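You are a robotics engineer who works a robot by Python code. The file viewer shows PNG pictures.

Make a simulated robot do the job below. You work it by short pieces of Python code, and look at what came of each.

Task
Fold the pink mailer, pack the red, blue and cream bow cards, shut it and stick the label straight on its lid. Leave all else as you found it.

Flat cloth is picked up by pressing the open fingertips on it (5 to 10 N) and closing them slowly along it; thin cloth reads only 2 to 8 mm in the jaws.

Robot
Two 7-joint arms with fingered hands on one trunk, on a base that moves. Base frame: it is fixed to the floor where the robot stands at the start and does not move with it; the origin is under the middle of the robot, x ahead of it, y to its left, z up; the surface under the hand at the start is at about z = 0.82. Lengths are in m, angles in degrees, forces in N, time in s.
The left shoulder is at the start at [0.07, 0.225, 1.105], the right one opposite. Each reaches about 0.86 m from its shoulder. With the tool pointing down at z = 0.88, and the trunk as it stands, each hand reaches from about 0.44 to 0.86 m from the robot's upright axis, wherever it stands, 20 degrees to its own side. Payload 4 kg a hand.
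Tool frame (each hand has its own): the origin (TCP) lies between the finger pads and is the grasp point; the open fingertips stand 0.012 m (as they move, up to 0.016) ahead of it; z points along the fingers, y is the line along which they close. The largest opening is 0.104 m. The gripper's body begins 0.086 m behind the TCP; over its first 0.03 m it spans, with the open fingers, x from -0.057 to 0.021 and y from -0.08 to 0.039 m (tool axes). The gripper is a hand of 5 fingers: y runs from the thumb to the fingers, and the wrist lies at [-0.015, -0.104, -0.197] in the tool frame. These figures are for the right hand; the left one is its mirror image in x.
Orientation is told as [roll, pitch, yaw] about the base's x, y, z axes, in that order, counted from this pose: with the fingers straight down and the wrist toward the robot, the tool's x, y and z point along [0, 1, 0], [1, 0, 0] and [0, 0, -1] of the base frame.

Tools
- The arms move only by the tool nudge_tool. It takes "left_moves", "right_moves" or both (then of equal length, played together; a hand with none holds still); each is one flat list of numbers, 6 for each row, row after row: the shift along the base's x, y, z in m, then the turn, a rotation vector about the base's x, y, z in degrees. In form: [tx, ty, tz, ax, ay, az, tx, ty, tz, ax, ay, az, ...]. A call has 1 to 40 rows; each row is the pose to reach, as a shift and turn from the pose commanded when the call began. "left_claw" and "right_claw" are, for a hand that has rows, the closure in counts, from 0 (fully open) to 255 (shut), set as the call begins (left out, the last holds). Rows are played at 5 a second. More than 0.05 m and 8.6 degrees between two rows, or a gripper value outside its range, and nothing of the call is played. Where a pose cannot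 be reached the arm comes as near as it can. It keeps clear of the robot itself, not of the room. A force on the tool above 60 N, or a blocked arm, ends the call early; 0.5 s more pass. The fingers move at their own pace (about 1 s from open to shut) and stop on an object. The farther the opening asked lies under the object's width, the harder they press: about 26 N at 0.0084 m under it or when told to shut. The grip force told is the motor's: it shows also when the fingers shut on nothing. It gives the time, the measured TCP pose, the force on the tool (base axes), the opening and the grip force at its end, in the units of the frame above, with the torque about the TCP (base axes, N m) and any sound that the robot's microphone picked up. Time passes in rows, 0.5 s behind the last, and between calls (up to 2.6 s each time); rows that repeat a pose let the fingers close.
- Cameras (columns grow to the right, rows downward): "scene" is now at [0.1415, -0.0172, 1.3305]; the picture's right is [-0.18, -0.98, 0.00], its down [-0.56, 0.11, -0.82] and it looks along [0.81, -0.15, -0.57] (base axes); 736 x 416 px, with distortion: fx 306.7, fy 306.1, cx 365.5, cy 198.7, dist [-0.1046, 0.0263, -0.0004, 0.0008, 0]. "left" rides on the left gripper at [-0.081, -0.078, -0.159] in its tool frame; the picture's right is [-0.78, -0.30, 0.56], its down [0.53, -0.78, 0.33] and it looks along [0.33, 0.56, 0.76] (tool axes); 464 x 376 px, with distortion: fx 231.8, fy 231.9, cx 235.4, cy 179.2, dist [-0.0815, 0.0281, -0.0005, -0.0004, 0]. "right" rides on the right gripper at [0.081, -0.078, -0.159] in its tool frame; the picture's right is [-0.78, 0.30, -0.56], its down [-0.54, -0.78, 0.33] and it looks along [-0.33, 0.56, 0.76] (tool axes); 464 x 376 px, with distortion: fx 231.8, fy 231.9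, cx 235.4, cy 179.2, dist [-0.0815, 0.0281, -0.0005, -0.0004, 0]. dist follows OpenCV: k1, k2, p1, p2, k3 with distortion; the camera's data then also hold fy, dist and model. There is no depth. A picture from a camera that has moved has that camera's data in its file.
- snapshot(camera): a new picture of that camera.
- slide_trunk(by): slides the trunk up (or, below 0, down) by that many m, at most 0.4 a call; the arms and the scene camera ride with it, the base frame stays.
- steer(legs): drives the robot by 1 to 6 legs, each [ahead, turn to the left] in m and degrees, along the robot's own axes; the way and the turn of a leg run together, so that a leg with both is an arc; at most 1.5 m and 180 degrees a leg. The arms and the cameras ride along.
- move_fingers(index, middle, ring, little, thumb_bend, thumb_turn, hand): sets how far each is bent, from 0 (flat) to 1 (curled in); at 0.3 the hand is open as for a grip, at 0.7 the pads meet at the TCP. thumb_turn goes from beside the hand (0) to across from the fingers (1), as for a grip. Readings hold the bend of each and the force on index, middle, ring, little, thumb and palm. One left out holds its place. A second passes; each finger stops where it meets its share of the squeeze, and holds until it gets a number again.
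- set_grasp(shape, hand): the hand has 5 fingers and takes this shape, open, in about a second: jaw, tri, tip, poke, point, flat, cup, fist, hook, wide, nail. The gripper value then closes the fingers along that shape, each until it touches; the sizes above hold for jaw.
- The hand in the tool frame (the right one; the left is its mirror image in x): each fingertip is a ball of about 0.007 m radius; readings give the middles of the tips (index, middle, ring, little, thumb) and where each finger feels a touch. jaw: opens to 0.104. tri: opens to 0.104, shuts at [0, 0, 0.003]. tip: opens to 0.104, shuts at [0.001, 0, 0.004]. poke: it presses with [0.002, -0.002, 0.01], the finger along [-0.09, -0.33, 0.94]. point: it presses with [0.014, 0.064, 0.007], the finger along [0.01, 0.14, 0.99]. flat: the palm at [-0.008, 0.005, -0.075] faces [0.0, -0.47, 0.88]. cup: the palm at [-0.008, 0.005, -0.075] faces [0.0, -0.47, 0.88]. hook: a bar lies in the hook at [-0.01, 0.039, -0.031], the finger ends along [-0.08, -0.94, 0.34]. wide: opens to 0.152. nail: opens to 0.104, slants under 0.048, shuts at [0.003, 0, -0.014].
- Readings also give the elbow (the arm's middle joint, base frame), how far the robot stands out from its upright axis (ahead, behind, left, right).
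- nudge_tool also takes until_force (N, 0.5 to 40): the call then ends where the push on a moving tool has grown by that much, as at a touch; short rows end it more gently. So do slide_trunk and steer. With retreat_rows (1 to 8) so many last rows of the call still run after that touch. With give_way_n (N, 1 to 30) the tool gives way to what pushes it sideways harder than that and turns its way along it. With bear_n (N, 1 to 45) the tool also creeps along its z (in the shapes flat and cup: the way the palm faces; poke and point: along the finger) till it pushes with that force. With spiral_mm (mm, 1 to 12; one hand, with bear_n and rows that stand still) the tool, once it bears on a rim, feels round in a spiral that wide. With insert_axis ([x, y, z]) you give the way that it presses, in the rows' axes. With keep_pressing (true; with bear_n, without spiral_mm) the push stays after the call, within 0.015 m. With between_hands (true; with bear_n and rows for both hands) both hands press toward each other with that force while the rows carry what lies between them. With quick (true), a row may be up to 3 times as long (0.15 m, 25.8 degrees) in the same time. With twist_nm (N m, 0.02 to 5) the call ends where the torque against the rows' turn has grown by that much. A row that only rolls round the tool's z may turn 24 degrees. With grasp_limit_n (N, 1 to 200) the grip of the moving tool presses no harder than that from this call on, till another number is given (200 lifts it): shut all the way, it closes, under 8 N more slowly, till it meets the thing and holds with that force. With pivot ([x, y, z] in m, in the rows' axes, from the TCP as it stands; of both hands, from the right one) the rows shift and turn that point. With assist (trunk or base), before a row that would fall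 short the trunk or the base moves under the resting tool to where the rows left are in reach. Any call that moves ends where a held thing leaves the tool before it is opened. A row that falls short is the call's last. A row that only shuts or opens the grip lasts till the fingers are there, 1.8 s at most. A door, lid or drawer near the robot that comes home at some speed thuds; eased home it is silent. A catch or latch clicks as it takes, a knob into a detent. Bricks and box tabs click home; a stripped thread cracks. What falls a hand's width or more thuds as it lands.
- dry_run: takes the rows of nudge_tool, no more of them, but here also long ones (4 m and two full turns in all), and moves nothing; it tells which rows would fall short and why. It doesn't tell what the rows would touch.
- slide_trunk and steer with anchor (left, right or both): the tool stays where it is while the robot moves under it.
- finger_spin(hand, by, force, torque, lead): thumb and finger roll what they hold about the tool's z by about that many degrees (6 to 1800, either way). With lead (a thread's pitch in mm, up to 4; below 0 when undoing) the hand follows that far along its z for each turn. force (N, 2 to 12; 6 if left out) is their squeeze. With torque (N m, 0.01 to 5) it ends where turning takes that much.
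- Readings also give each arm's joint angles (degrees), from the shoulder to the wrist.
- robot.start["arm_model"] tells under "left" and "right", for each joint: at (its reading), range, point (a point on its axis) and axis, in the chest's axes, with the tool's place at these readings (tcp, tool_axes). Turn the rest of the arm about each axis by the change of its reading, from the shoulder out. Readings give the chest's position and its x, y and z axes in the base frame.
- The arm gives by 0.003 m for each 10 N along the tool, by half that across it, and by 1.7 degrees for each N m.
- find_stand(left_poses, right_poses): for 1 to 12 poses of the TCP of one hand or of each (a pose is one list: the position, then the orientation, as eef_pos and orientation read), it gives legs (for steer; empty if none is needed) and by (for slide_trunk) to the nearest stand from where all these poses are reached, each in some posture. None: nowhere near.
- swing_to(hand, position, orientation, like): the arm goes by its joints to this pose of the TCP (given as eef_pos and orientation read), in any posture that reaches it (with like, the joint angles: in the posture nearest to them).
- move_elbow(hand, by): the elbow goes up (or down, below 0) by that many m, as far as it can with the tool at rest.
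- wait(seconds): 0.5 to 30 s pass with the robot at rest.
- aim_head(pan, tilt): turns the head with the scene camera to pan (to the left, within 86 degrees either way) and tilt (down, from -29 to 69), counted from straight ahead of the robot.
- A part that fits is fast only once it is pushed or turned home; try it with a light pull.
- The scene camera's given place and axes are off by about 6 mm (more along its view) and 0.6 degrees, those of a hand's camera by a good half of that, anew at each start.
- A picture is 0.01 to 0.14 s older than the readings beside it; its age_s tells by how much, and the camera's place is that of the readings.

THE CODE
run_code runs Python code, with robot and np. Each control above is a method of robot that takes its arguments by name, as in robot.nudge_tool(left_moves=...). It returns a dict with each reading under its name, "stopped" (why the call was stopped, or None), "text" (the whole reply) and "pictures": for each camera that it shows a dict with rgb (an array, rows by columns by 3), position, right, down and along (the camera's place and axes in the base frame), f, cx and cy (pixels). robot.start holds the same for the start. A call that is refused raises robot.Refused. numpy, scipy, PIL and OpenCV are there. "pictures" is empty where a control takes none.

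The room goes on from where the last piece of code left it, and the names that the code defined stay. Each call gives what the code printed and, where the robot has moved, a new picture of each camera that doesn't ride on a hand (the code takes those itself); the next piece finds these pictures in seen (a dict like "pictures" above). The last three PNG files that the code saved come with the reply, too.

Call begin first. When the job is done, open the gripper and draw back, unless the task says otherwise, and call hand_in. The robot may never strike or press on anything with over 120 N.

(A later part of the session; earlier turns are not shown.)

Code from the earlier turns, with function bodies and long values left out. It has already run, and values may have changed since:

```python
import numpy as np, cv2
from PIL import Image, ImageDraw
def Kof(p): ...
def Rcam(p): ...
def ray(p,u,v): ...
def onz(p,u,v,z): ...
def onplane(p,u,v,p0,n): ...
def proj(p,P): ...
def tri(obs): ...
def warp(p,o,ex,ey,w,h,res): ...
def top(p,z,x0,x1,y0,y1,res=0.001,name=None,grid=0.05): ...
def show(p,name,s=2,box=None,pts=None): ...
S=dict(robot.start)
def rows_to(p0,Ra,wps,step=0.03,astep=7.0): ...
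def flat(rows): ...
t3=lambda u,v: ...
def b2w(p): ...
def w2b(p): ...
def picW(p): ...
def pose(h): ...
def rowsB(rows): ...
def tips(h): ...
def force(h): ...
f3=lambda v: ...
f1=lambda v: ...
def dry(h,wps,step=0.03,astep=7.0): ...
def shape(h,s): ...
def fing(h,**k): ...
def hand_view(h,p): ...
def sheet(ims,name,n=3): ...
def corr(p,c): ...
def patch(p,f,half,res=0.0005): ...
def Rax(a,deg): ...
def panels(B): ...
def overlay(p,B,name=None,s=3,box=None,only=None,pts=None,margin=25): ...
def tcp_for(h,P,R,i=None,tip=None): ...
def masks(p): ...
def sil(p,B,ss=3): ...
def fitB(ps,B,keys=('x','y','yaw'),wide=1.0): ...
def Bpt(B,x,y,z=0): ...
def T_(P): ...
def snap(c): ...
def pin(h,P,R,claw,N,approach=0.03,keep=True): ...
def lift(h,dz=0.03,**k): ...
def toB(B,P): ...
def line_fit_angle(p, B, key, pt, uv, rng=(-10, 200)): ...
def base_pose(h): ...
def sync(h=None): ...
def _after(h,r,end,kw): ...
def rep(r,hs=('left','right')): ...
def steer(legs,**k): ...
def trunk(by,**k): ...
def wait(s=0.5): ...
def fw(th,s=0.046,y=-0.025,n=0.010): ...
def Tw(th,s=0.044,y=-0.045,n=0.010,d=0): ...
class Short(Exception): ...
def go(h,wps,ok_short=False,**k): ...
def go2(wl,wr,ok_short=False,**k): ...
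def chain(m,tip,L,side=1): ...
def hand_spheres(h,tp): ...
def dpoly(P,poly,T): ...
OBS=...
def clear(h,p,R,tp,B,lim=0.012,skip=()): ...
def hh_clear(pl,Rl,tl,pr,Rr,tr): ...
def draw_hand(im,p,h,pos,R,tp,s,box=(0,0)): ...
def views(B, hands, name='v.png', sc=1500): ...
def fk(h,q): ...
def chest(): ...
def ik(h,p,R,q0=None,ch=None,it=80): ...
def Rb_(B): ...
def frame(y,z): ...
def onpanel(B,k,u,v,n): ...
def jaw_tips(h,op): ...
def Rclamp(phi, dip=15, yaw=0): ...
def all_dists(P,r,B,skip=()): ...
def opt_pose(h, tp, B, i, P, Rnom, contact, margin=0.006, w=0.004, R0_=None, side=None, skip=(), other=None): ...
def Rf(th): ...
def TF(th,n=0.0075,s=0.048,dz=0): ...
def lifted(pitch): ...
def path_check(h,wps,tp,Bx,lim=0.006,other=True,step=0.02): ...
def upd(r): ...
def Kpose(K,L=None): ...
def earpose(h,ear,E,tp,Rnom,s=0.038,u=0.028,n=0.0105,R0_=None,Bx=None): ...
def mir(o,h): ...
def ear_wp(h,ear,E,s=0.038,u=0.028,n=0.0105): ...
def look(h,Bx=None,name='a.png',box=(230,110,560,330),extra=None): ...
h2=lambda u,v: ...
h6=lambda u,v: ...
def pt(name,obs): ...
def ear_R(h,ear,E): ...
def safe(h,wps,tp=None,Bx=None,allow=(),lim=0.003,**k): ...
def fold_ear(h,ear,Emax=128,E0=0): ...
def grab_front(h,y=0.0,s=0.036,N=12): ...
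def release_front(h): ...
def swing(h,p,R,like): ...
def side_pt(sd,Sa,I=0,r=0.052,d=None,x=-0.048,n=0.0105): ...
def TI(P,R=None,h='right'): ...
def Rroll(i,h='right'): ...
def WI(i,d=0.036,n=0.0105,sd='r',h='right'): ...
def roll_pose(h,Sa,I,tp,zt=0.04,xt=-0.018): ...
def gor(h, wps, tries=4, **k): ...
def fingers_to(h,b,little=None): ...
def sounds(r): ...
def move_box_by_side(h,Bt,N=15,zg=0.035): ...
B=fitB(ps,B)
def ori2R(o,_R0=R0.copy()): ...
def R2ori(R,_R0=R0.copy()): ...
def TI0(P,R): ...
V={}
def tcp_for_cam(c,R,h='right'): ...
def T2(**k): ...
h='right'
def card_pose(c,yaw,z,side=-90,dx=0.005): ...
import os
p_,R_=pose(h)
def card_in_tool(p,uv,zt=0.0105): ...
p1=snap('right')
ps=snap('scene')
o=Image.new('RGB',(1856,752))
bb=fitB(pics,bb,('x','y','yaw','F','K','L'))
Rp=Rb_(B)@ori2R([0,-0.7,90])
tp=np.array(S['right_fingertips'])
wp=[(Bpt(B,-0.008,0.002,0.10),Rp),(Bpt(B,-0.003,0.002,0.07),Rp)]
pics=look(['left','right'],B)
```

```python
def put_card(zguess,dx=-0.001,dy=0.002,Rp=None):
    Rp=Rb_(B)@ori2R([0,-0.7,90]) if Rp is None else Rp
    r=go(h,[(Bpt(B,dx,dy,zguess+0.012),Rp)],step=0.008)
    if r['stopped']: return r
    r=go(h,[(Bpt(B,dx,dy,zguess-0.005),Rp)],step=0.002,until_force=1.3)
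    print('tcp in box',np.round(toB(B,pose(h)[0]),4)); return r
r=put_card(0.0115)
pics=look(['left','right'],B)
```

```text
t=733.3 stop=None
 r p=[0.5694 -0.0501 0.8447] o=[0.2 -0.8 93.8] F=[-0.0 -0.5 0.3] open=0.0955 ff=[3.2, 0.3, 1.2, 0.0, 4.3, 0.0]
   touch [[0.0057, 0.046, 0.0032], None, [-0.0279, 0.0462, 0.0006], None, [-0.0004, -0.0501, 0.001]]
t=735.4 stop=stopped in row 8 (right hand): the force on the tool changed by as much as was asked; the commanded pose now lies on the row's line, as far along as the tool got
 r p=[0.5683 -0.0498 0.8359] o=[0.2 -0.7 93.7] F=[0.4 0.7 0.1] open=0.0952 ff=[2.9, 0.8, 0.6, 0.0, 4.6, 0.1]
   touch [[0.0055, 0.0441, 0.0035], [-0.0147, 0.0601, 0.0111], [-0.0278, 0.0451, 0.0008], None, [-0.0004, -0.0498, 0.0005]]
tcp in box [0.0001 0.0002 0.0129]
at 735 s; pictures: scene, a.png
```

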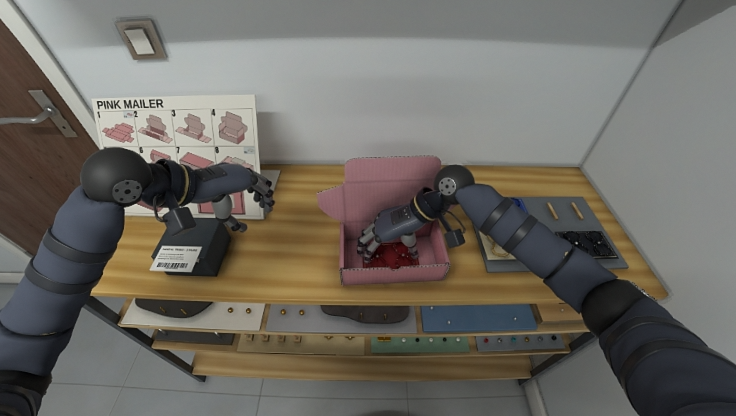

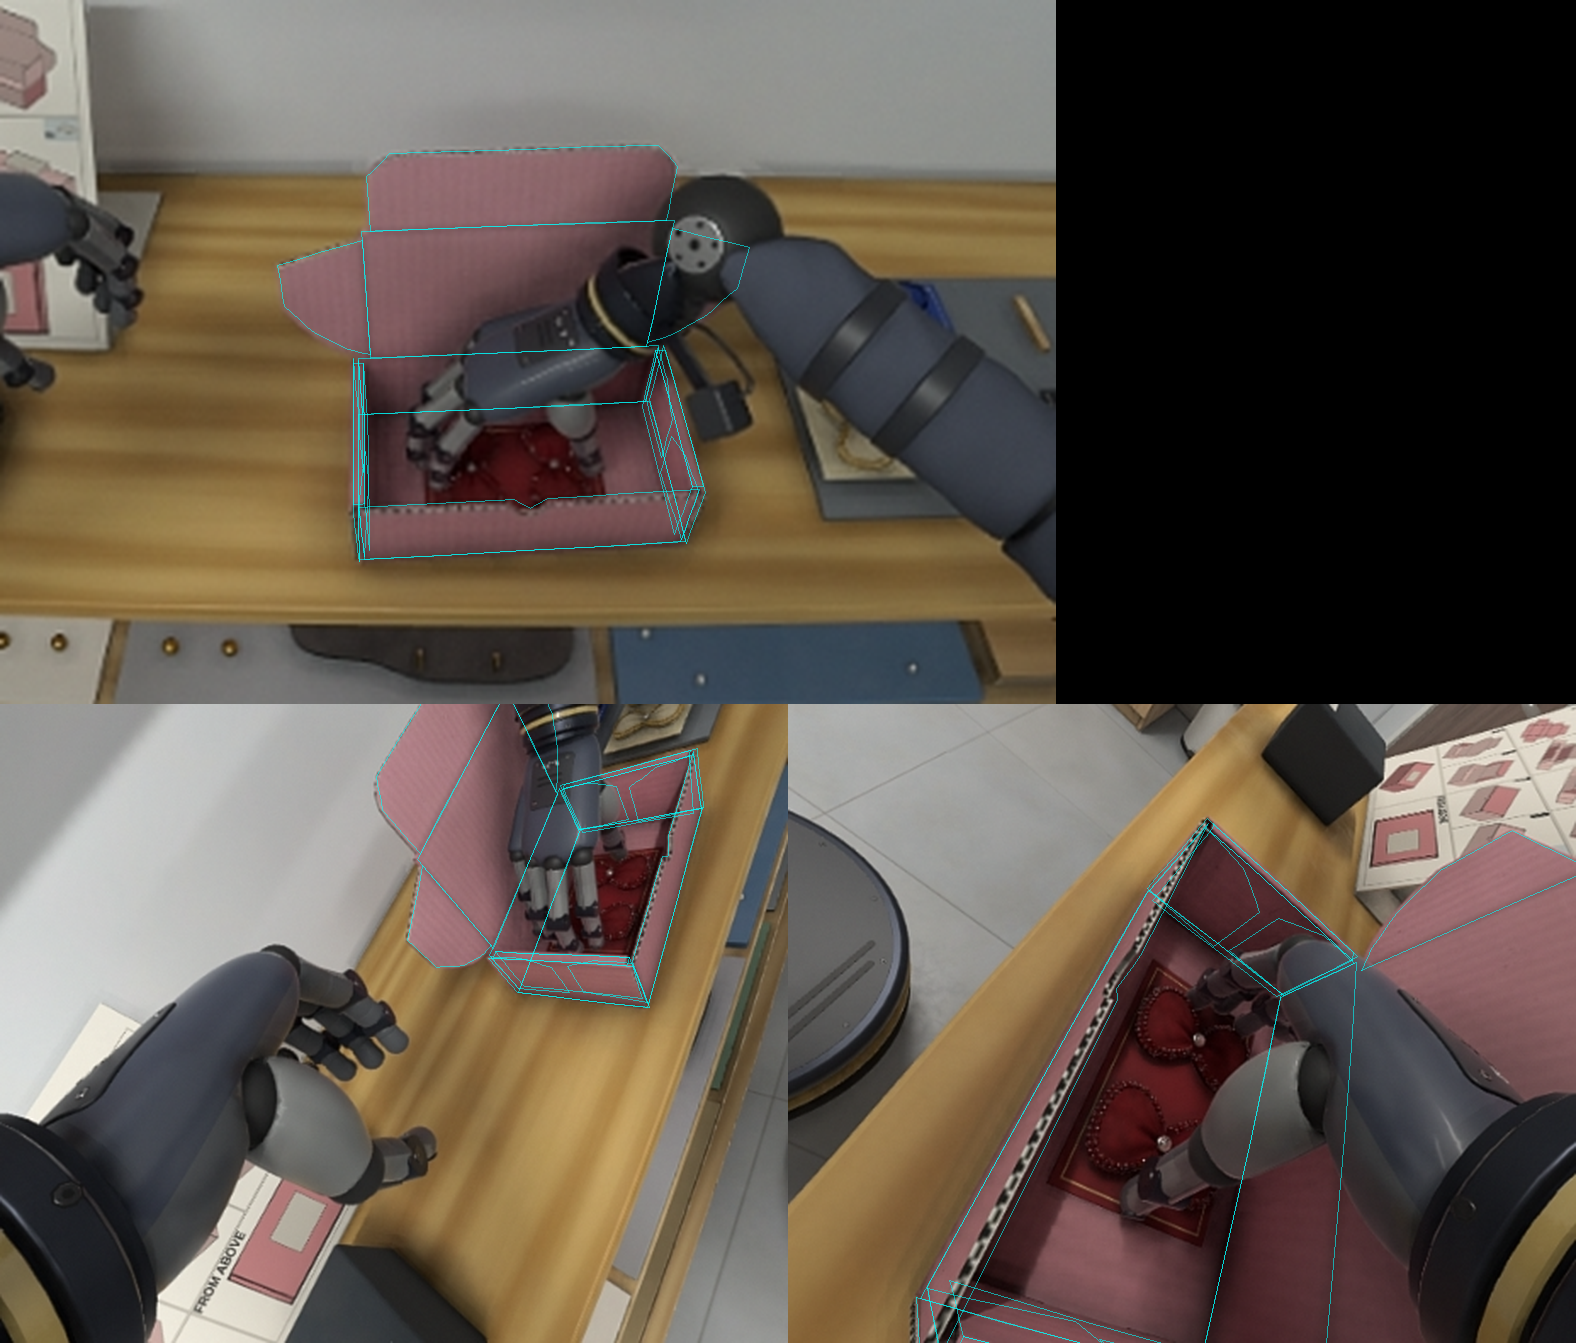

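```python
Rp=Rb_(B)@ori2R([0,-0.7,90])
r=go(h,[(Bpt(B,0.002,0.001,0.0122),Rp)],hold=1)
r=go(h,[(Bpt(B,0.002,0.001,0.0122),Rp)],claw=68,hold=4)
r=gor(h,[(Bpt(B,0.0,0.001,0.03),Rp),(Bpt(B,-0.008,0.001,0.105),Rp)],step=0.012,quiet=True)
pics=look(['left','right'],B)
wp=[(np.array([0.56,-0.27,0.925]),ori2R([0,-0.7,90])),(np.array([0.60,-0.36,0.915]),ori2R([0,-0.7,30])),(np.array([0.66,-0.38,0.90]),ori2R([0,-0.7,-30]))]
safe(h,wp,quiet=True,hold=1); V['i']=snap('right')
safe(h,[(np.array([0.70,-0.36,0.90]),ori2R([0,-0.7,-90]))],quiet=True,hold=1,claw=76); V['j']=snap('right')
sheet([top(V[k],0.838,0.54,0.77,-0.44,-0.24,res=0.00025,grid=0.02) for k in 'ij'],'b.png',2)
```

```text
t=736.0 stop=None
 r p=[0.5686 -0.0488 0.8346] o=[0.2 -0.7 93.7] F=[-0.9 -0.5 2.1] open=0.0951 ff=[2.9, 0.5, 0.5, 0.1, 5.4, 0.1]
   touch [[0.0066, 0.0448, 0.0022], [-0.0155, 0.0595, 0.0112], [-0.0273, 0.045, 0.0], None, [0.0002, -0.0506, 0.0019]]
t=738.3 stop=None
 r p=[0.5696 -0.0490 0.8337] o=[0.2 -0.8 93.7] F=[-0.1 -0.4 -0.5] Fm=[-0.1 -0.0 0.8] open=0.1091 ff=[0.0, 0.0, 0.0, 0.0, 0.0, 0.0]
at 749 s; pictures: scene, a.png, b.png
```

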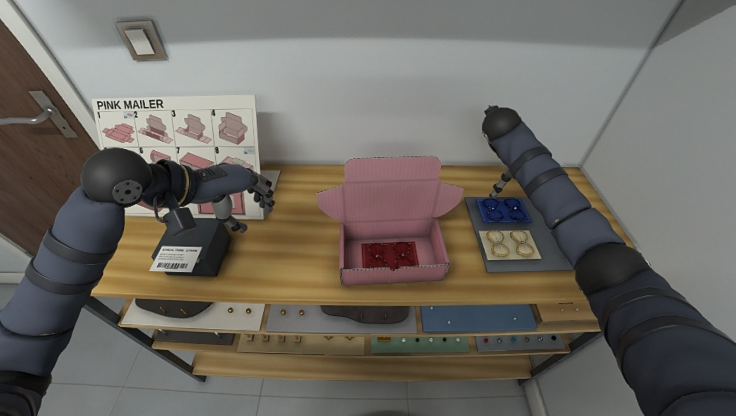

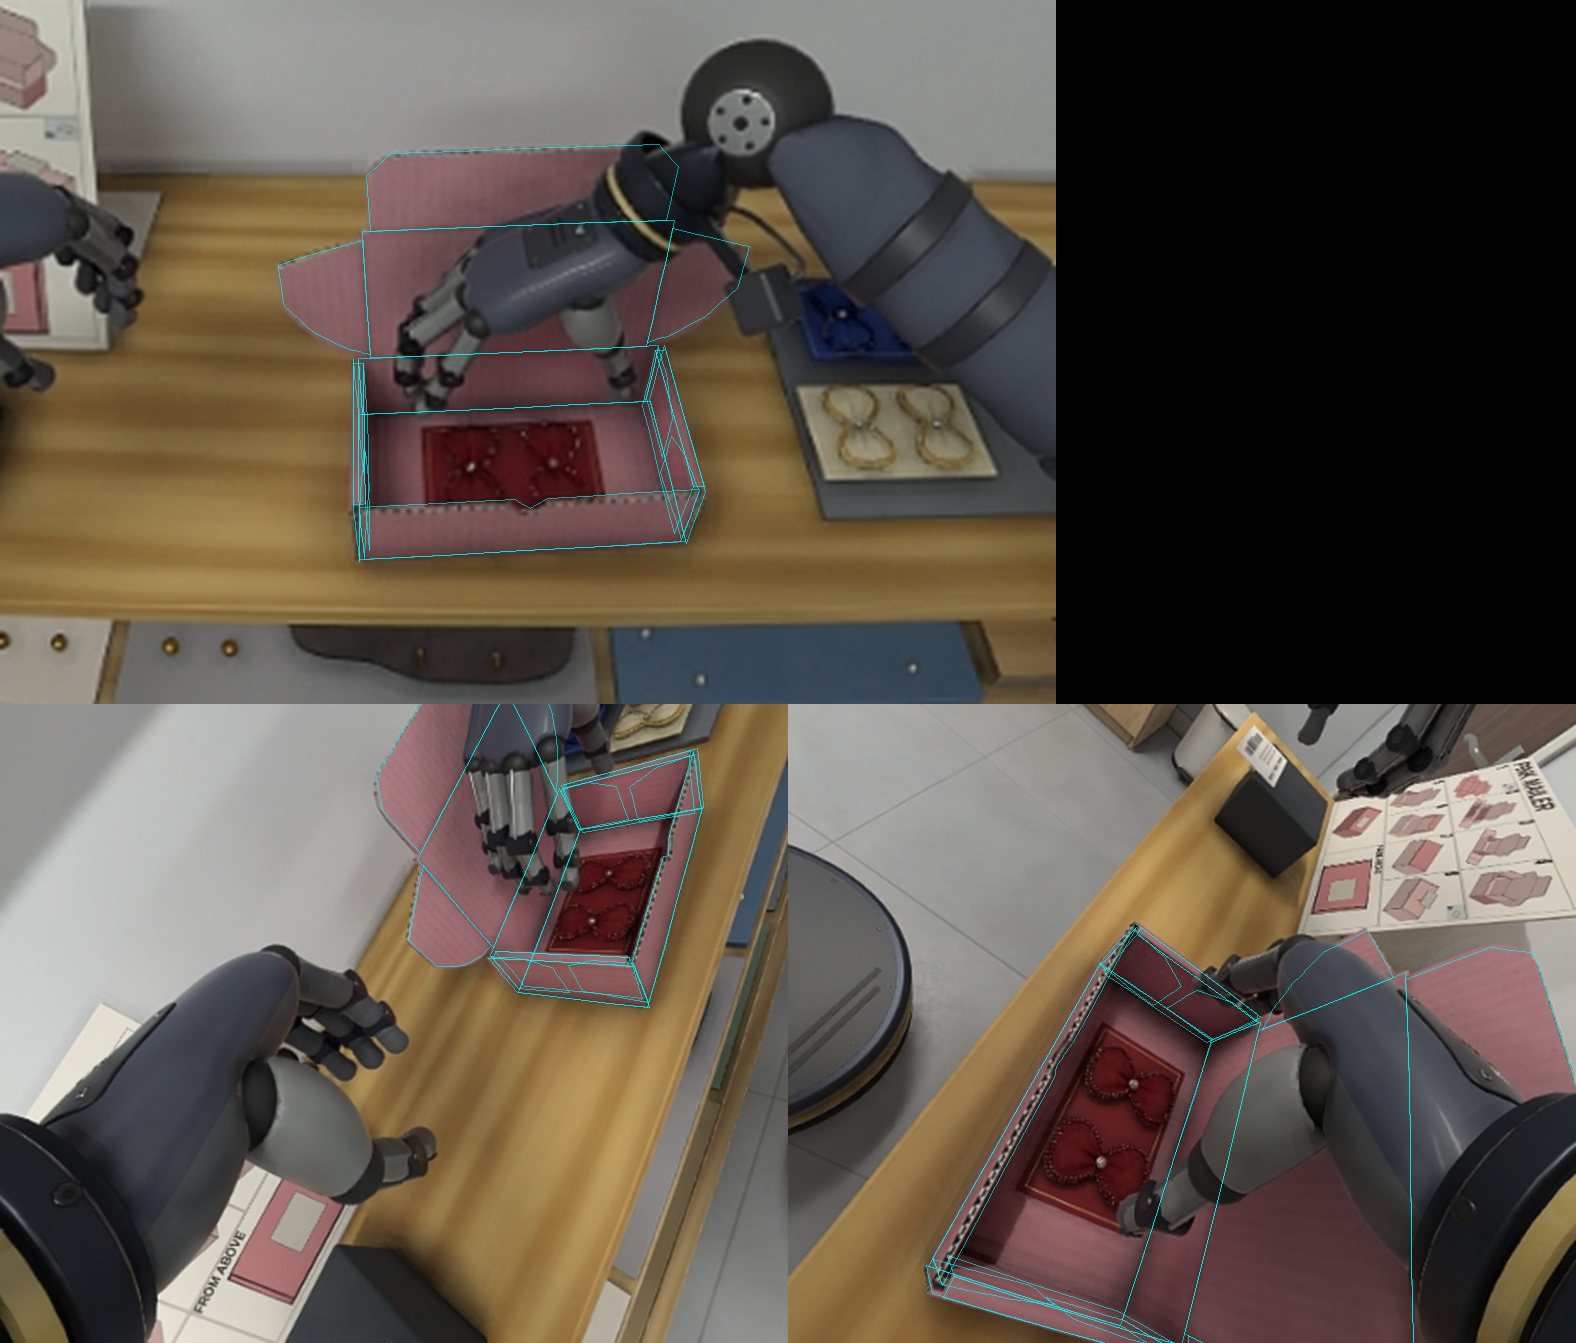

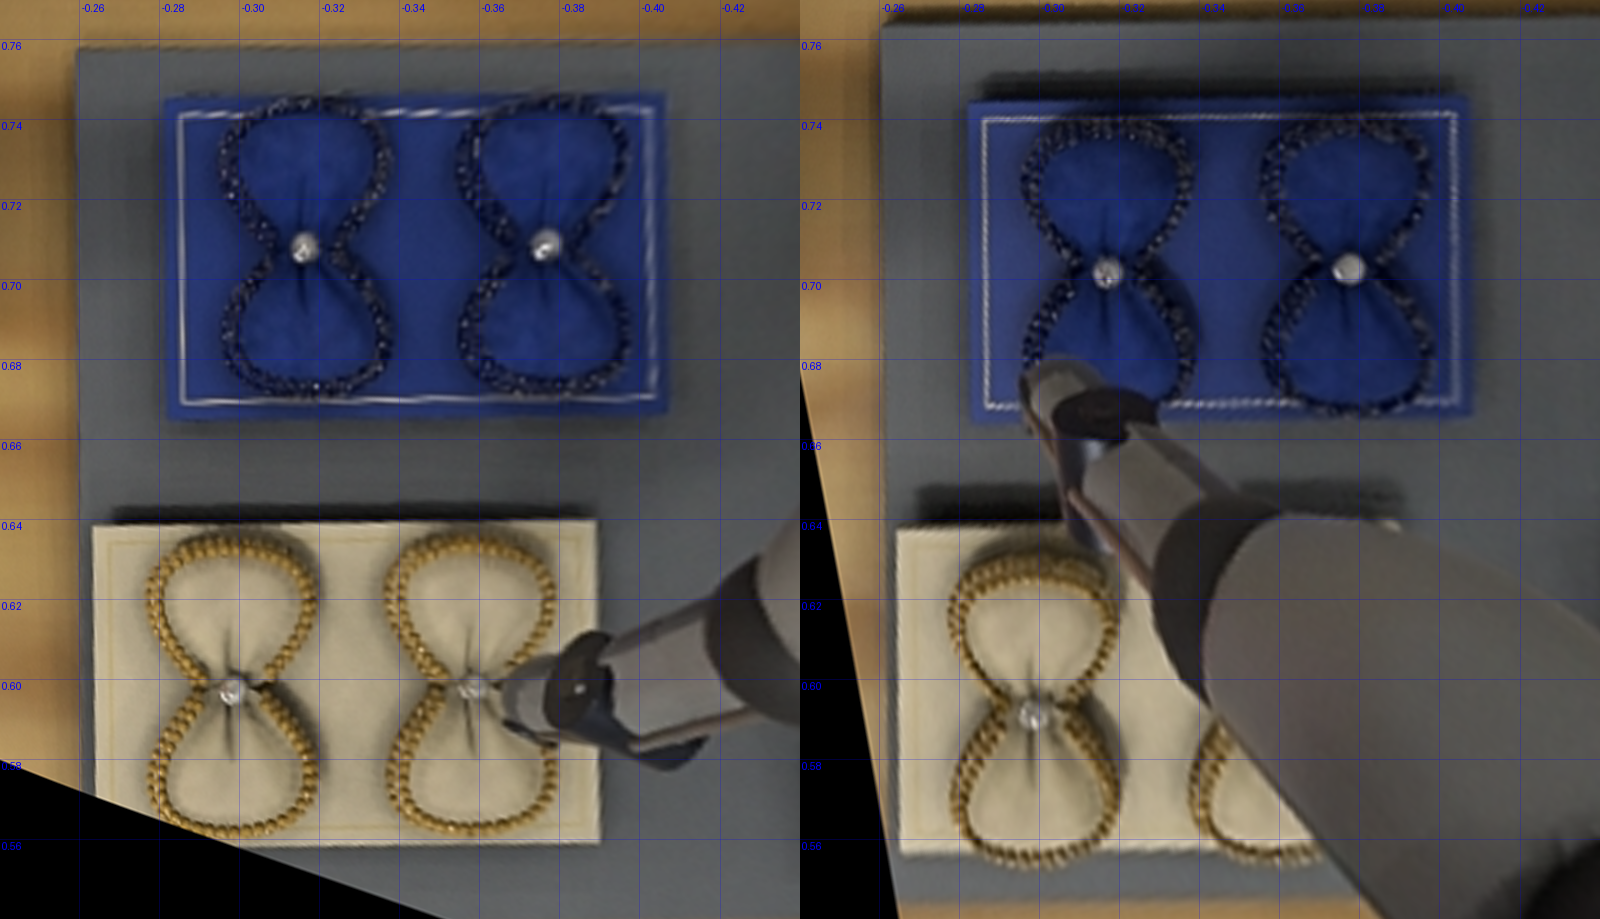

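```python
def pick_card(c,yaw,side=-90,dx=0.008):
    P_,R_=card_pose(c,yaw,0.858,side=side,dx=dx); P_=P_+R_[:,1]*0.001
    r=go(h,[(P_+[0,0,0.02],R_),(P_,R_)],claw=76,step=0.01,quiet=True,hold=1)
    r=go(h,[(P_-[0,0,0.008],R_)],step=0.004,quiet=True)
    r=go(h,[(P_-[0,0,0.0115],R_)],step=0.002,hold=1)
    print(np.round(tips(h),4))
    r=go(h,[(P_-[0,0,0.0115],R_)],claw=255,grasp_limit_n=5,hold=6)
    r=go(h,[(P_+[0,0,0.01],R_)],step=0.004,hold=1)
    p1=snap('right'); ps=snap('scene')
    o=Image.new('RGB',(1856,752)); o.paste(show(p1,'t.png',2),(0,0)); o.paste(show(ps,'t.png',5,(450,150,630,300)),(928,0)); o.save('a.png'); os.remove('t.png')
    return p1
p1=pick_card([0.7055,-0.3447],0.7)
```

```text
t=754.0 stop=None
 r p=[0.7141 -0.3455 0.8467] o=[0.1 -0.7 -89.3] F=[-0.4 0.1 1.2] open=0.1054 ff=[0.1, 1.2, 0.0, 0.0, 0.6, 0.1]
   touch [None, [-0.0113, 0.0618, 0.0106], None, None, [-0.0002, -0.0609, 0.0079]]
[[ 0.7204 -0.4038  0.8442]
 [ 0.7039 -0.4068  0.8442]
 [ 0.6873 -0.407   0.8479]
 [ 0.672  -0.4037  0.8664]
 [ 0.7139 -0.2836  0.8448]]
t=755.6 stop=None
 r p=[0.7124 -0.3466 0.8472] o=[0.0 -0.5 -89.2] F=[-0.3 -0.2 4.6] Fm=[0.0 -0.7 3.4] open=0.0983 ff=[2.4, 2.7, 0.9, 0.0, 7.5, 0.0]
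   touch [[0.0063, 0.0481, 0.0033], [-0.0136, 0.0617, 0.0116], [-0.0273, 0.0462, 0.0015], None, [-0.0002, -0.0487, 0.0009]]
t=757.2 stop=None
 r p=[0.7136 -0.3464 0.8681] o=[-0.0 -0.8 -89.3] F=[-0.3 -0.2 0.1] open=0.0958 ff=[1.9, 2.2, 0.9, 0.0, 5.4, 0.0]
   touch [[0.0052, 0.0473, 0.0037], [-0.0131, 0.0616, 0.0106], [-0.0263, 0.0452, -0.0001], None, [-0.0002, -0.0504, 0.0007]]
at 757 s; pictures: scene, a.png
```

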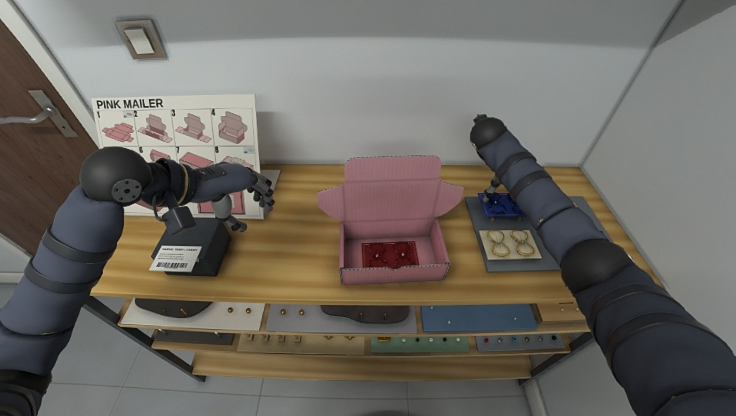

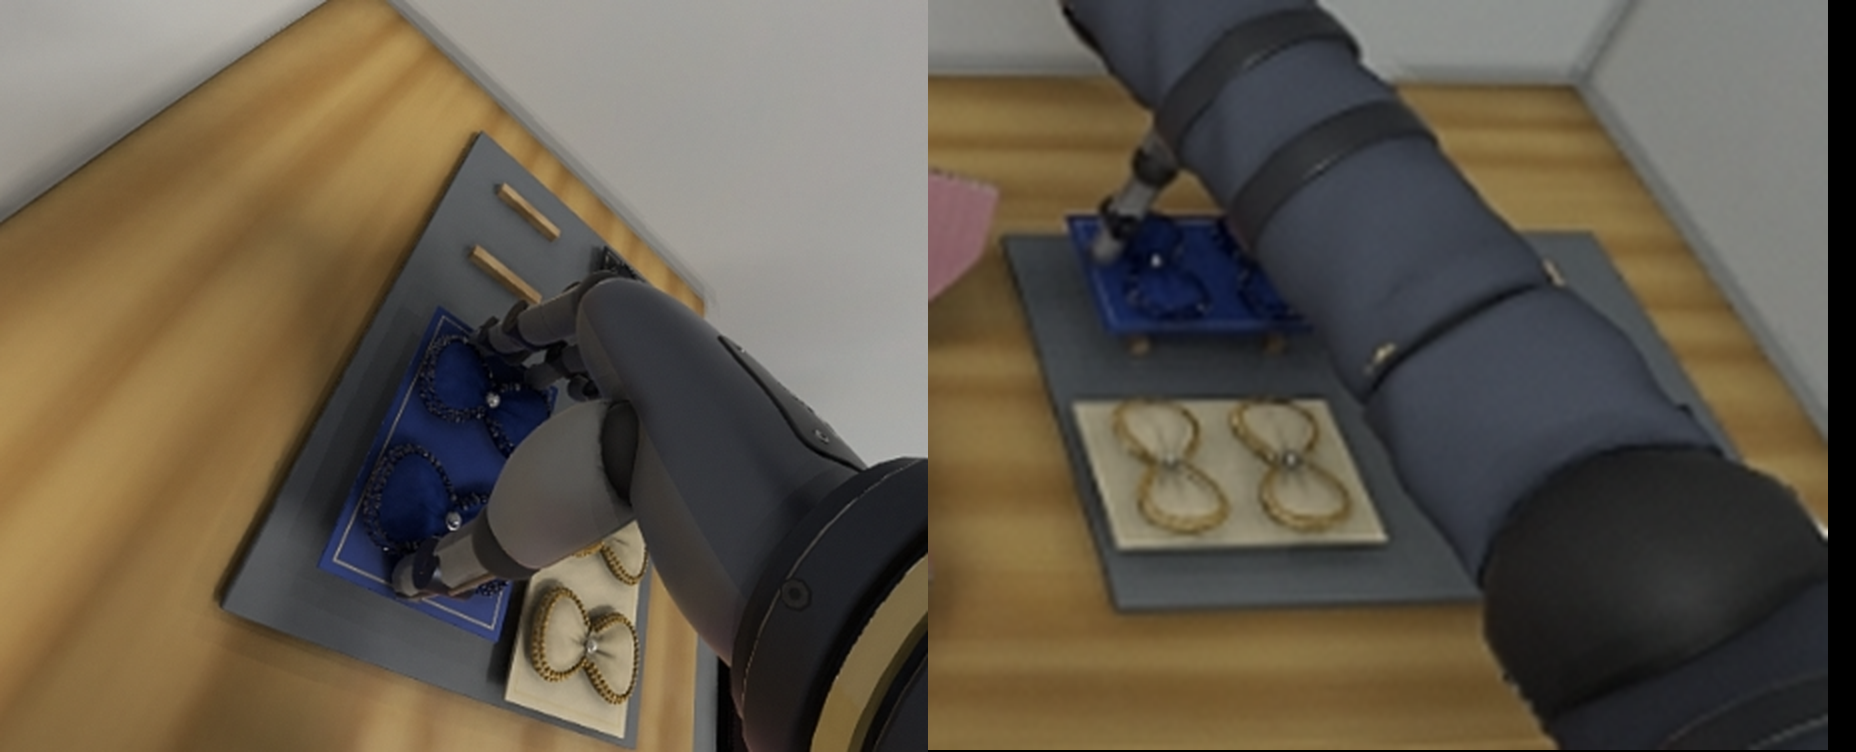

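```python
print(card_in_tool(p1,[(319,566),(497,641),(440,307)]))
tp=np.array(S['right_fingertips'])
wp=[(np.array([0.71,-0.346,0.885]),ori2R([0,-0.7,-89])),(np.array([0.67,-0.36,0.89]),ori2R([0,-0.7,-45])),(np.array([0.62,-0.36,0.89]),ori2R([0,-0.7,0]))]
r=safe(h,wp,step=0.012,astep=4,quiet=True)
assert not r['stopped']
wp=[(np.array([0.59,-0.33,0.90]),ori2R([0,-0.7,50])),(np.array([0.56,-0.27,0.925]),ori2R([0,-0.7,90]))]
r=safe(h,wp,step=0.012,astep=4,quiet=True)
assert not r['stopped']
wp=[(Bpt(B,-0.008,0.001,0.10),Rp),(Bpt(B,-0.002,0.001,0.07),Rp)]
r=safe(h,wp,step=0.012,astep=4,hold=1,lim=0.001)
assert not r['stopped']
r=put_card(0.022,dx=-0.001,dy=0.001)
pics=look(['left','right'],B)
```

```text
[[ 0.032  -0.0654  0.0105]
 [-0.05   -0.0659  0.0105]
 [ 0.0309  0.0593  0.0105]]
t=772.4 stop=None
 r p=[0.5660 -0.0497 0.8917] o=[-0.2 -0.7 93.6] F=[-0.3 -1.2 -0.8] open=0.0951 ff=[2.1, 0.1, 1.3, 0.0, 3.8, 0.1]
   touch [[0.0065, 0.0467, 0.0021], None, [-0.0269, 0.0477, 0.0008], None, [-0.0005, -0.0484, 0.0007]]
t=773.7 stop=None
 r p=[0.5671 -0.0490 0.8548] o=[-0.2 -0.8 93.9] F=[-1.1 -0.4 -0.1] open=0.0948 ff=[2.1, 0.2, 1.4, 0.1, 3.9, 0.1]
   touch [[0.0059, 0.0466, 0.0022], None, [-0.0273, 0.0475, 0.0009], None, [-0.0001, -0.0472, 0.0017]]
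t=775.5 stop=stopped in row 6 (right hand): the force on the tool changed by as much as was asked; the commanded pose now lies on the row's line, as far along as the tool got
 r p=[0.5665 -0.0489 0.8478] o=[-0.2 -1.0 93.8] F=[0.4 0.4 1.1] open=0.0937 ff=[2.7, 0.0, 1.3, 0.0, 4.2, 0.0]
   touch [[0.0059, 0.0466, 0.0008], None, [-0.0265, 0.0475, 0.0021], None, [0.0002, -0.0482, 0.0023]]
tcp in box [-0.0016  0.0012  0.0248]
at 775 s; pictures: scene, a.png
```

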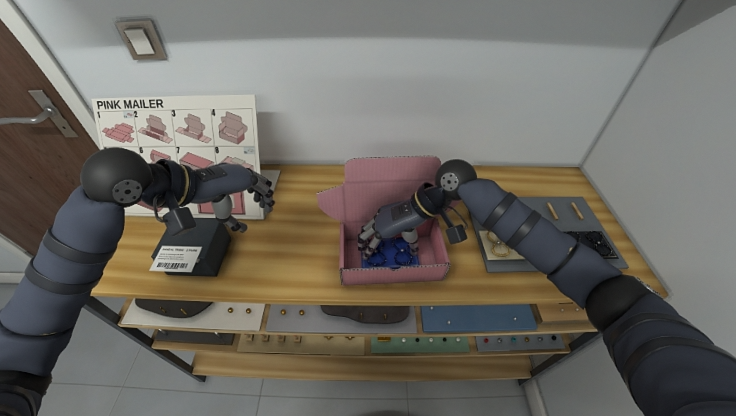

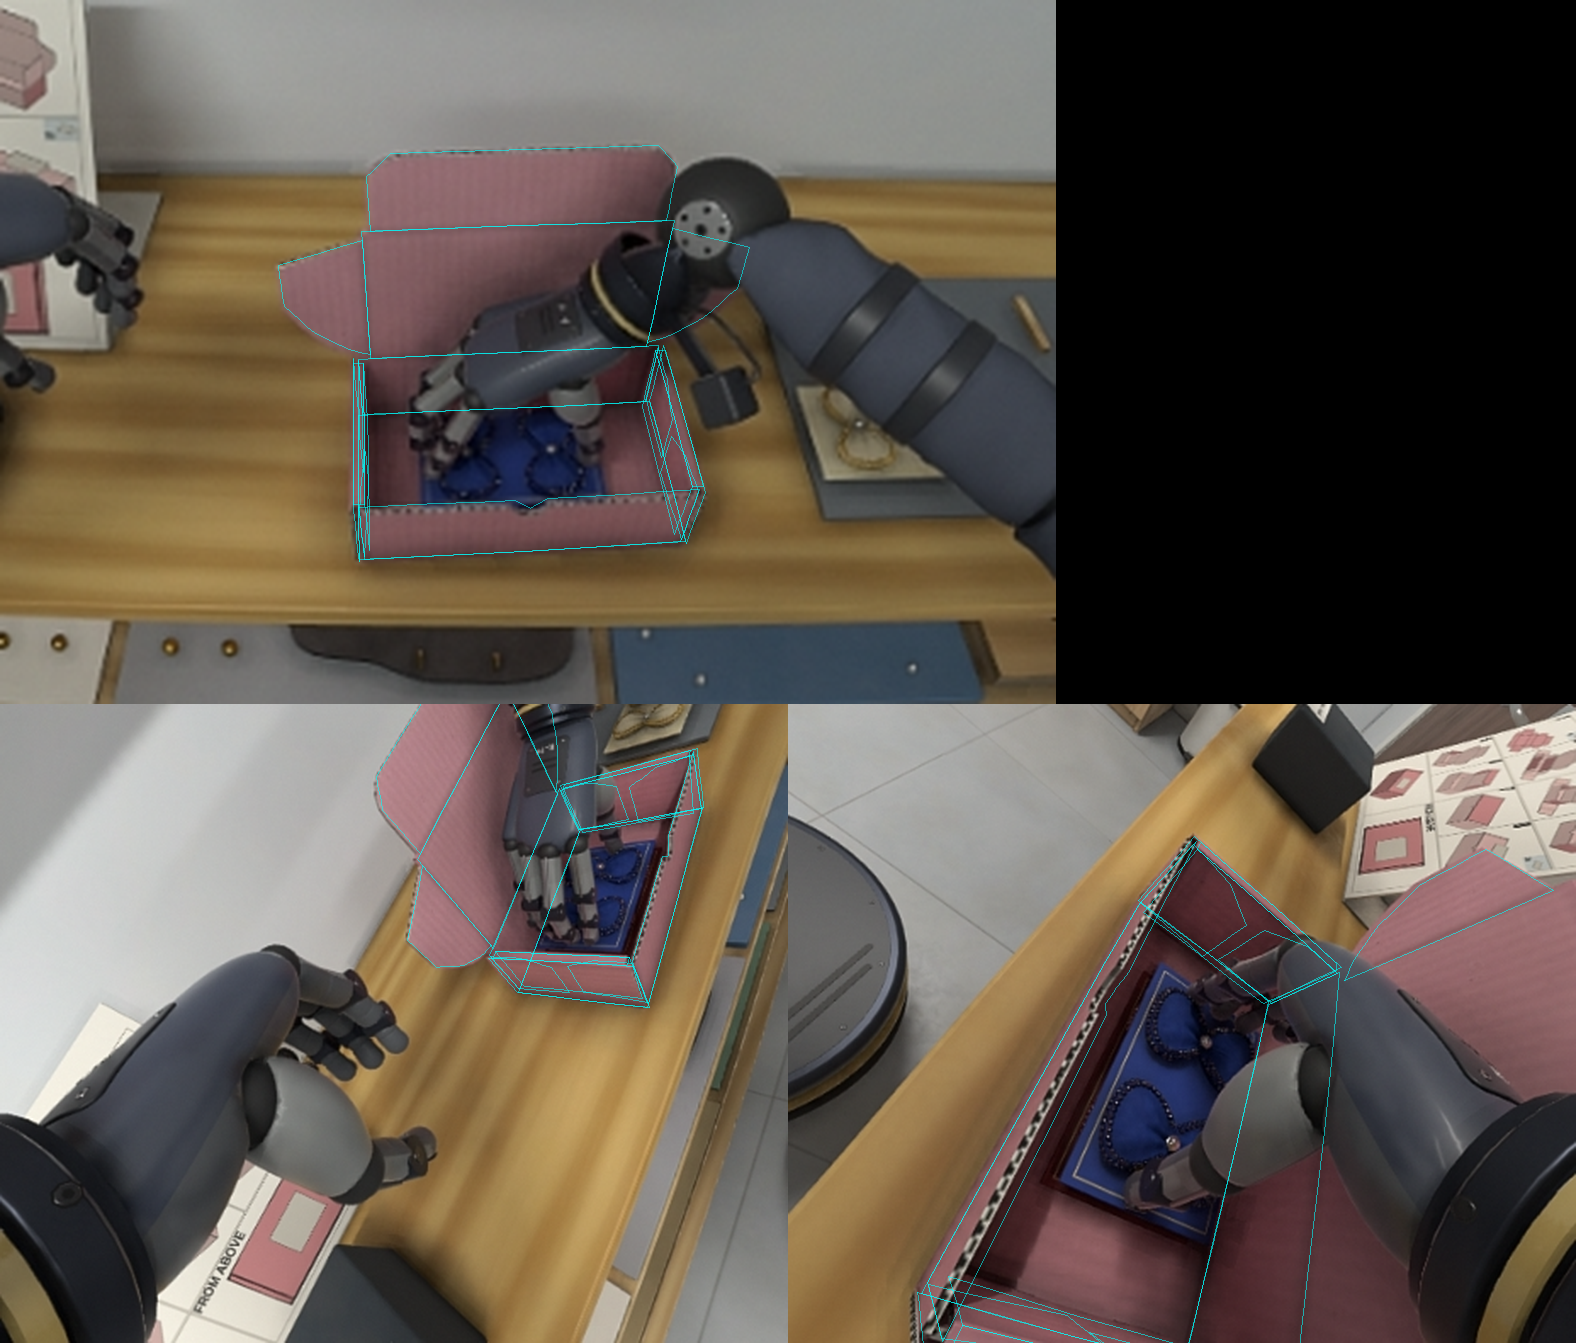

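```python
p_,R_=pose(h); sync(h)
r=go(h,[(p_,R_)],claw=68,hold=4)
r=gor(h,[(Bpt(B,-0.002,0.001,0.045),Rp),(Bpt(B,-0.008,0.001,0.105),Rp)],step=0.012,quiet=True)
pics=look(['left','right'],B,name='b.png')
wp=[(np.array([0.56,-0.27,0.925]),ori2R([0,-0.7,90])),(np.array([0.59,-0.326,0.90]),ori2R([0,-0.7,90.8]))]
r=safe(h,wp,quiet=True,claw=76)
p1=pick_card([0.5985,-0.3268],0.8,side=90)
```

```text
t=777.8 stop=None
 r p=[0.5666 -0.0490 0.8477] o=[-0.3 -0.9 93.8] F=[0.1 -0.5 -0.2] Fm=[0.0 0.1 -0.0] open=0.1098 ff=[0.0, 0.0, 0.1, 0.0, 0.1, 0.0]
t=785.8 stop=None
 r p=[0.5905 -0.3254 0.8470] o=[0.1 -0.7 90.5] F=[-0.0 -0.4 1.4] open=0.1052 ff=[0.0, 0.5, 0.1, 0.1, 0.3, 0.1]
   touch [None, [-0.0109, 0.06, 0.0099], None, None, [0.0, -0.0607, 0.0077]]
[[ 0.5838 -0.2652  0.8454]
 [ 0.6013 -0.2653  0.845 ]
 [ 0.617  -0.2646  0.8489]
 [ 0.6336 -0.2673  0.8675]
 [ 0.5909 -0.3862  0.8457]]
t=787.4 stop=None
 r p=[0.5898 -0.3257 0.8474] o=[0.1 -0.7 90.5] F=[0.6 -0.9 1.9] Fm=[0.1 -0.1 1.6] open=0.0909 ff=[4.1, 1.6, 1.5, 0.0, 7.1, 0.1]
   touch [[0.0072, 0.0482, 0.0056], [-0.0152, 0.0586, 0.011], [-0.0266, 0.0442, -0.0003], None, [0.0008, -0.0511, -0.0012]]
t=788.9 stop=None
 r p=[0.5915 -0.3264 0.8684] o=[0.1 -0.7 90.5] F=[-0.6 0.6 -0.1] open=0.0915 ff=[3.0, 1.5, 1.7, 0.1, 6.3, 0.0]
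   touch [[0.0058, 0.0444, 0.0034], [-0.0153, 0.0592, 0.0105], [-0.0268, 0.0436, 0.0008], None, [0.0005, -0.0508, 0.0005]]
at 789 s; pictures: scene, b.png, a.png
```

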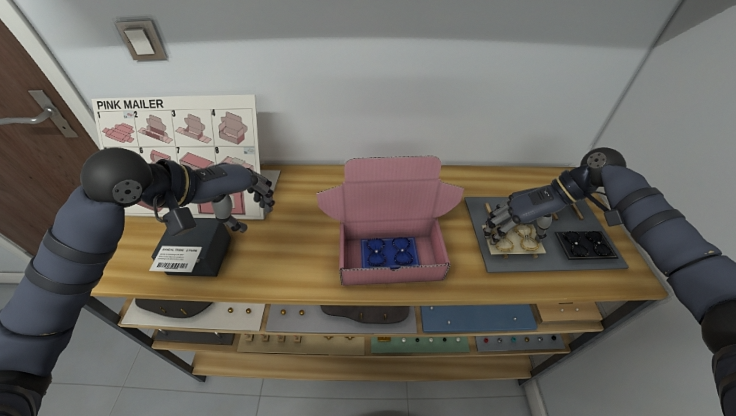

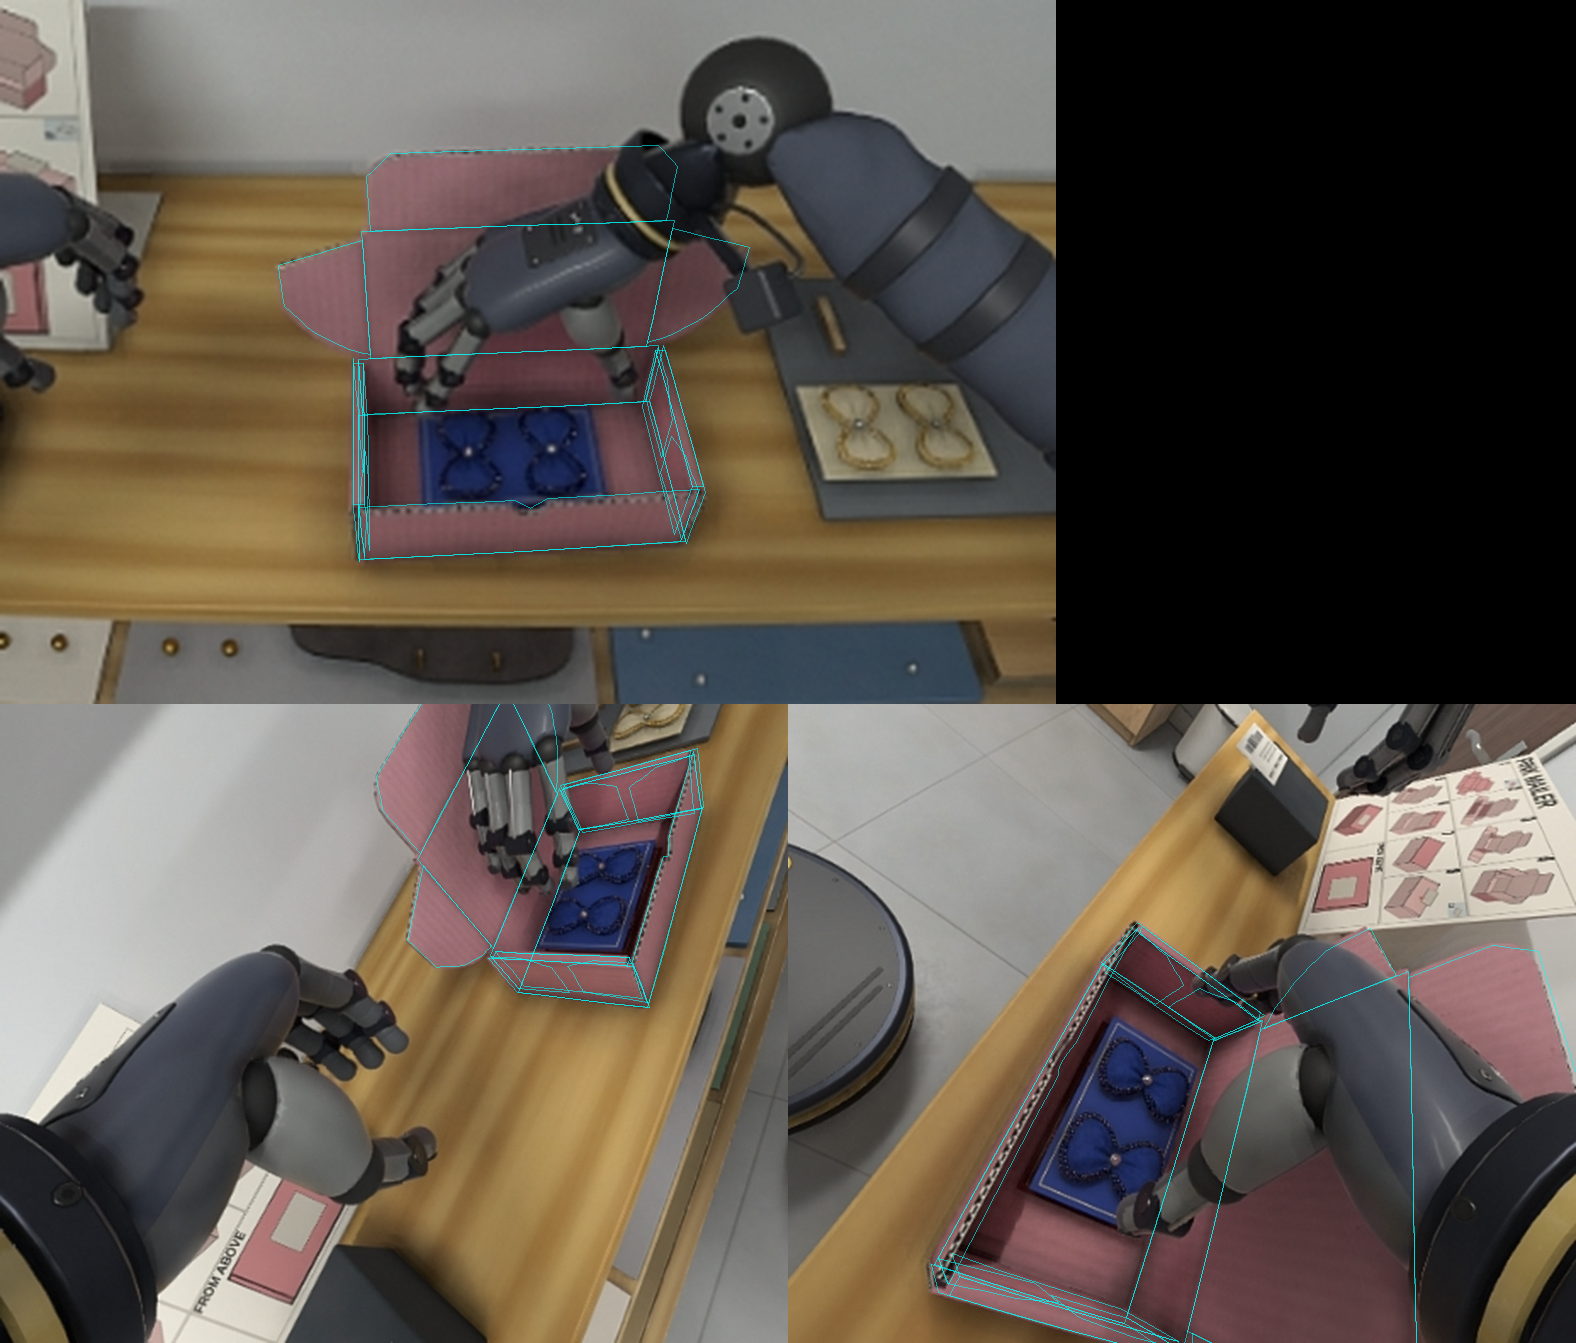

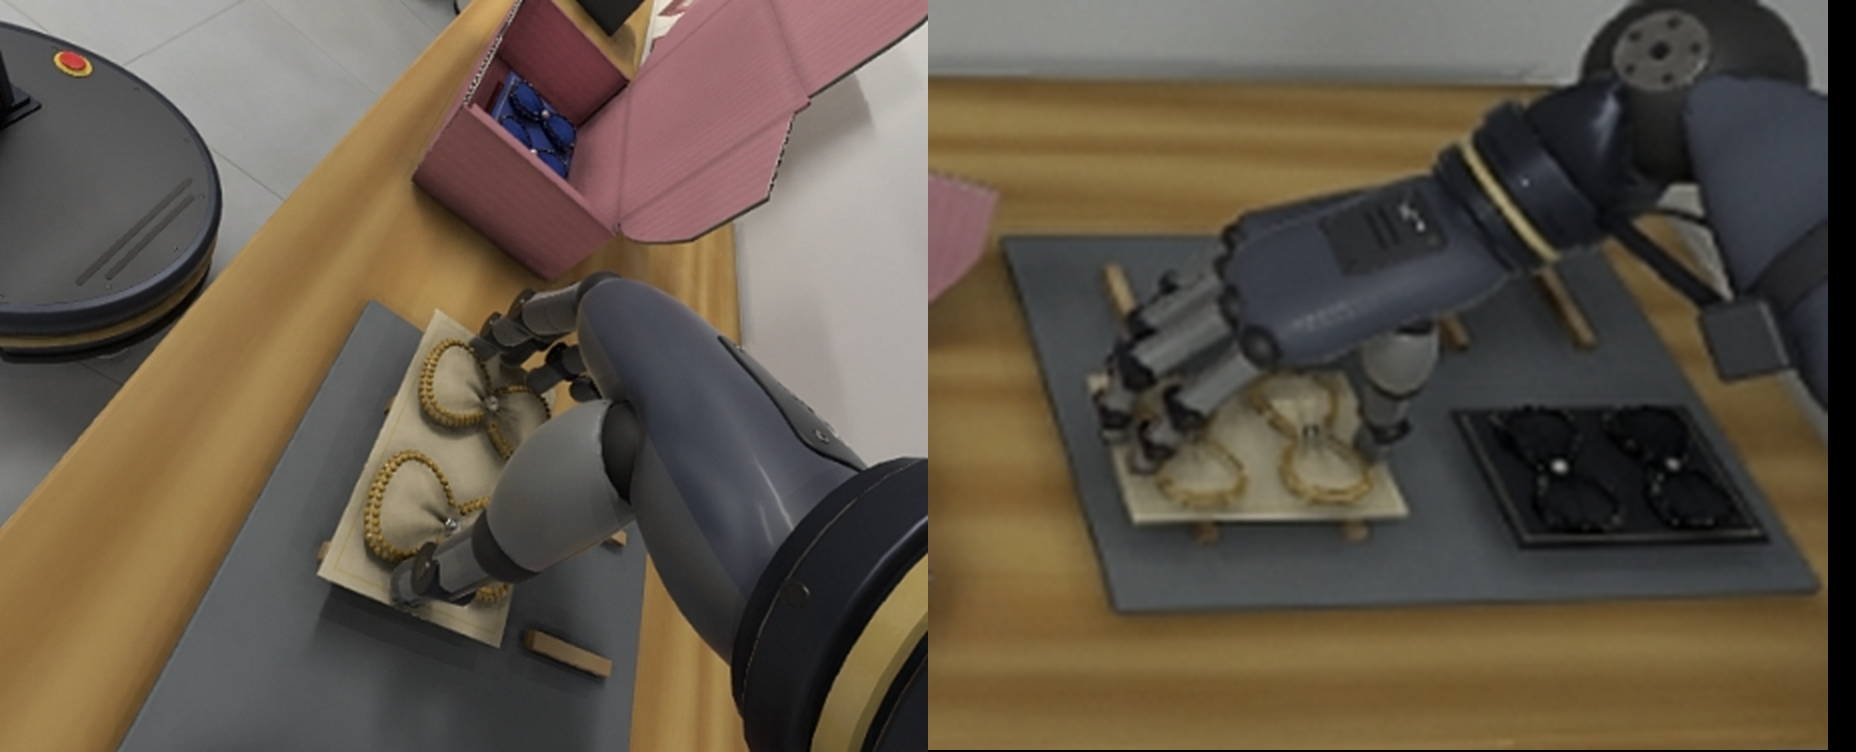

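```python
print(card_in_tool(p1,[(317,574),(499,649),(437,309)]))
wp=[(np.array([0.585,-0.32,0.895]),ori2R([0,-0.7,90.8])),(np.array([0.56,-0.27,0.925]),ori2R([0,-0.7,91]))]
r=safe(h,wp,step=0.012,astep=4,quiet=True)
assert not r['stopped']
wp=[(Bpt(B,-0.008,0.002,0.10),Rp),(Bpt(B,-0.002,0.002,0.07),Rp)]
r=safe(h,wp,step=0.012,astep=4,hold=1,lim=0.001)
assert not r['stopped']
r=put_card(0.035,dx=-0.001,dy=0.002)
assert r['stopped'] and 'force' in r['stopped']
p_,R_=pose(h); sync(h)
r=go(h,[(p_,R_)],claw=68,hold=4,grasp_limit_n=200)
r=gor(h,[(Bpt(B,-0.002,0.001,0.055),Rp),(Bpt(B,-0.010,0.001,0.105),Rp)],step=0.012,quiet=True)
pics=look(['left','right'],B)
```

```text
[[ 0.0341 -0.0641  0.0105]
 [-0.0489 -0.0644  0.0105]
 [ 0.0346  0.0611  0.0105]]
t=796.2 stop=None
 r p=[0.5662 -0.0489 0.8927] o=[0.4 -0.7 93.6] F=[-0.1 0.3 -0.6] open=0.0922 ff=[4.1, 0.1, 0.8, 0.0, 5.0, 0.0]
   touch [[0.0063, 0.0442, 0.0034], None, [-0.0272, 0.0445, 0.0039], None, [0.0002, -0.0492, -0.0001]]
t=797.2 stop=None
 r p=[0.5665 -0.0488 0.8703] o=[0.4 -0.7 93.6] F=[-0.1 -0.1 -0.5] open=0.0899 ff=[4.4, 0.0, 1.0, 0.0, 5.2, 0.0]
   touch [[0.0053, 0.0447, 0.003], None, [-0.0268, 0.0455, 0.0041], None, [-0.0003, -0.0496, 0.0011]]
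t=798.9 stop=stopped in row 6 (right hand): the force on the tool changed by as much as was asked; the commanded pose now lies on the row's line, as far along as the tool got
 r p=[0.5664 -0.0469 0.8641] o=[0.4 -0.8 93.6] F=[-0.1 0.1 1.9] open=0.0898 ff=[4.0, 0.7, 1.3, 0.1, 5.4, 0.0]
   touch [[0.0063, 0.0449, 0.0025], [-0.007, 0.0574, 0.0126], [-0.0279, 0.045, 0.0027], None, [0.0003, -0.0497, 0.0003]]
tcp in box [-0.0016  0.0032  0.0411]
t=800.9 stop=None
 r p=[0.5665 -0.0469 0.8639] o=[0.4 -0.7 93.6] F=[-0.5 -1.0 0.8] Fm=[-0.1 -0.3 0.1] open=0.11 ff=[0.0, 0.0, 0.1, 0.0, 0.1, 0.1]
at 803 s; pictures: scene, a.png
```

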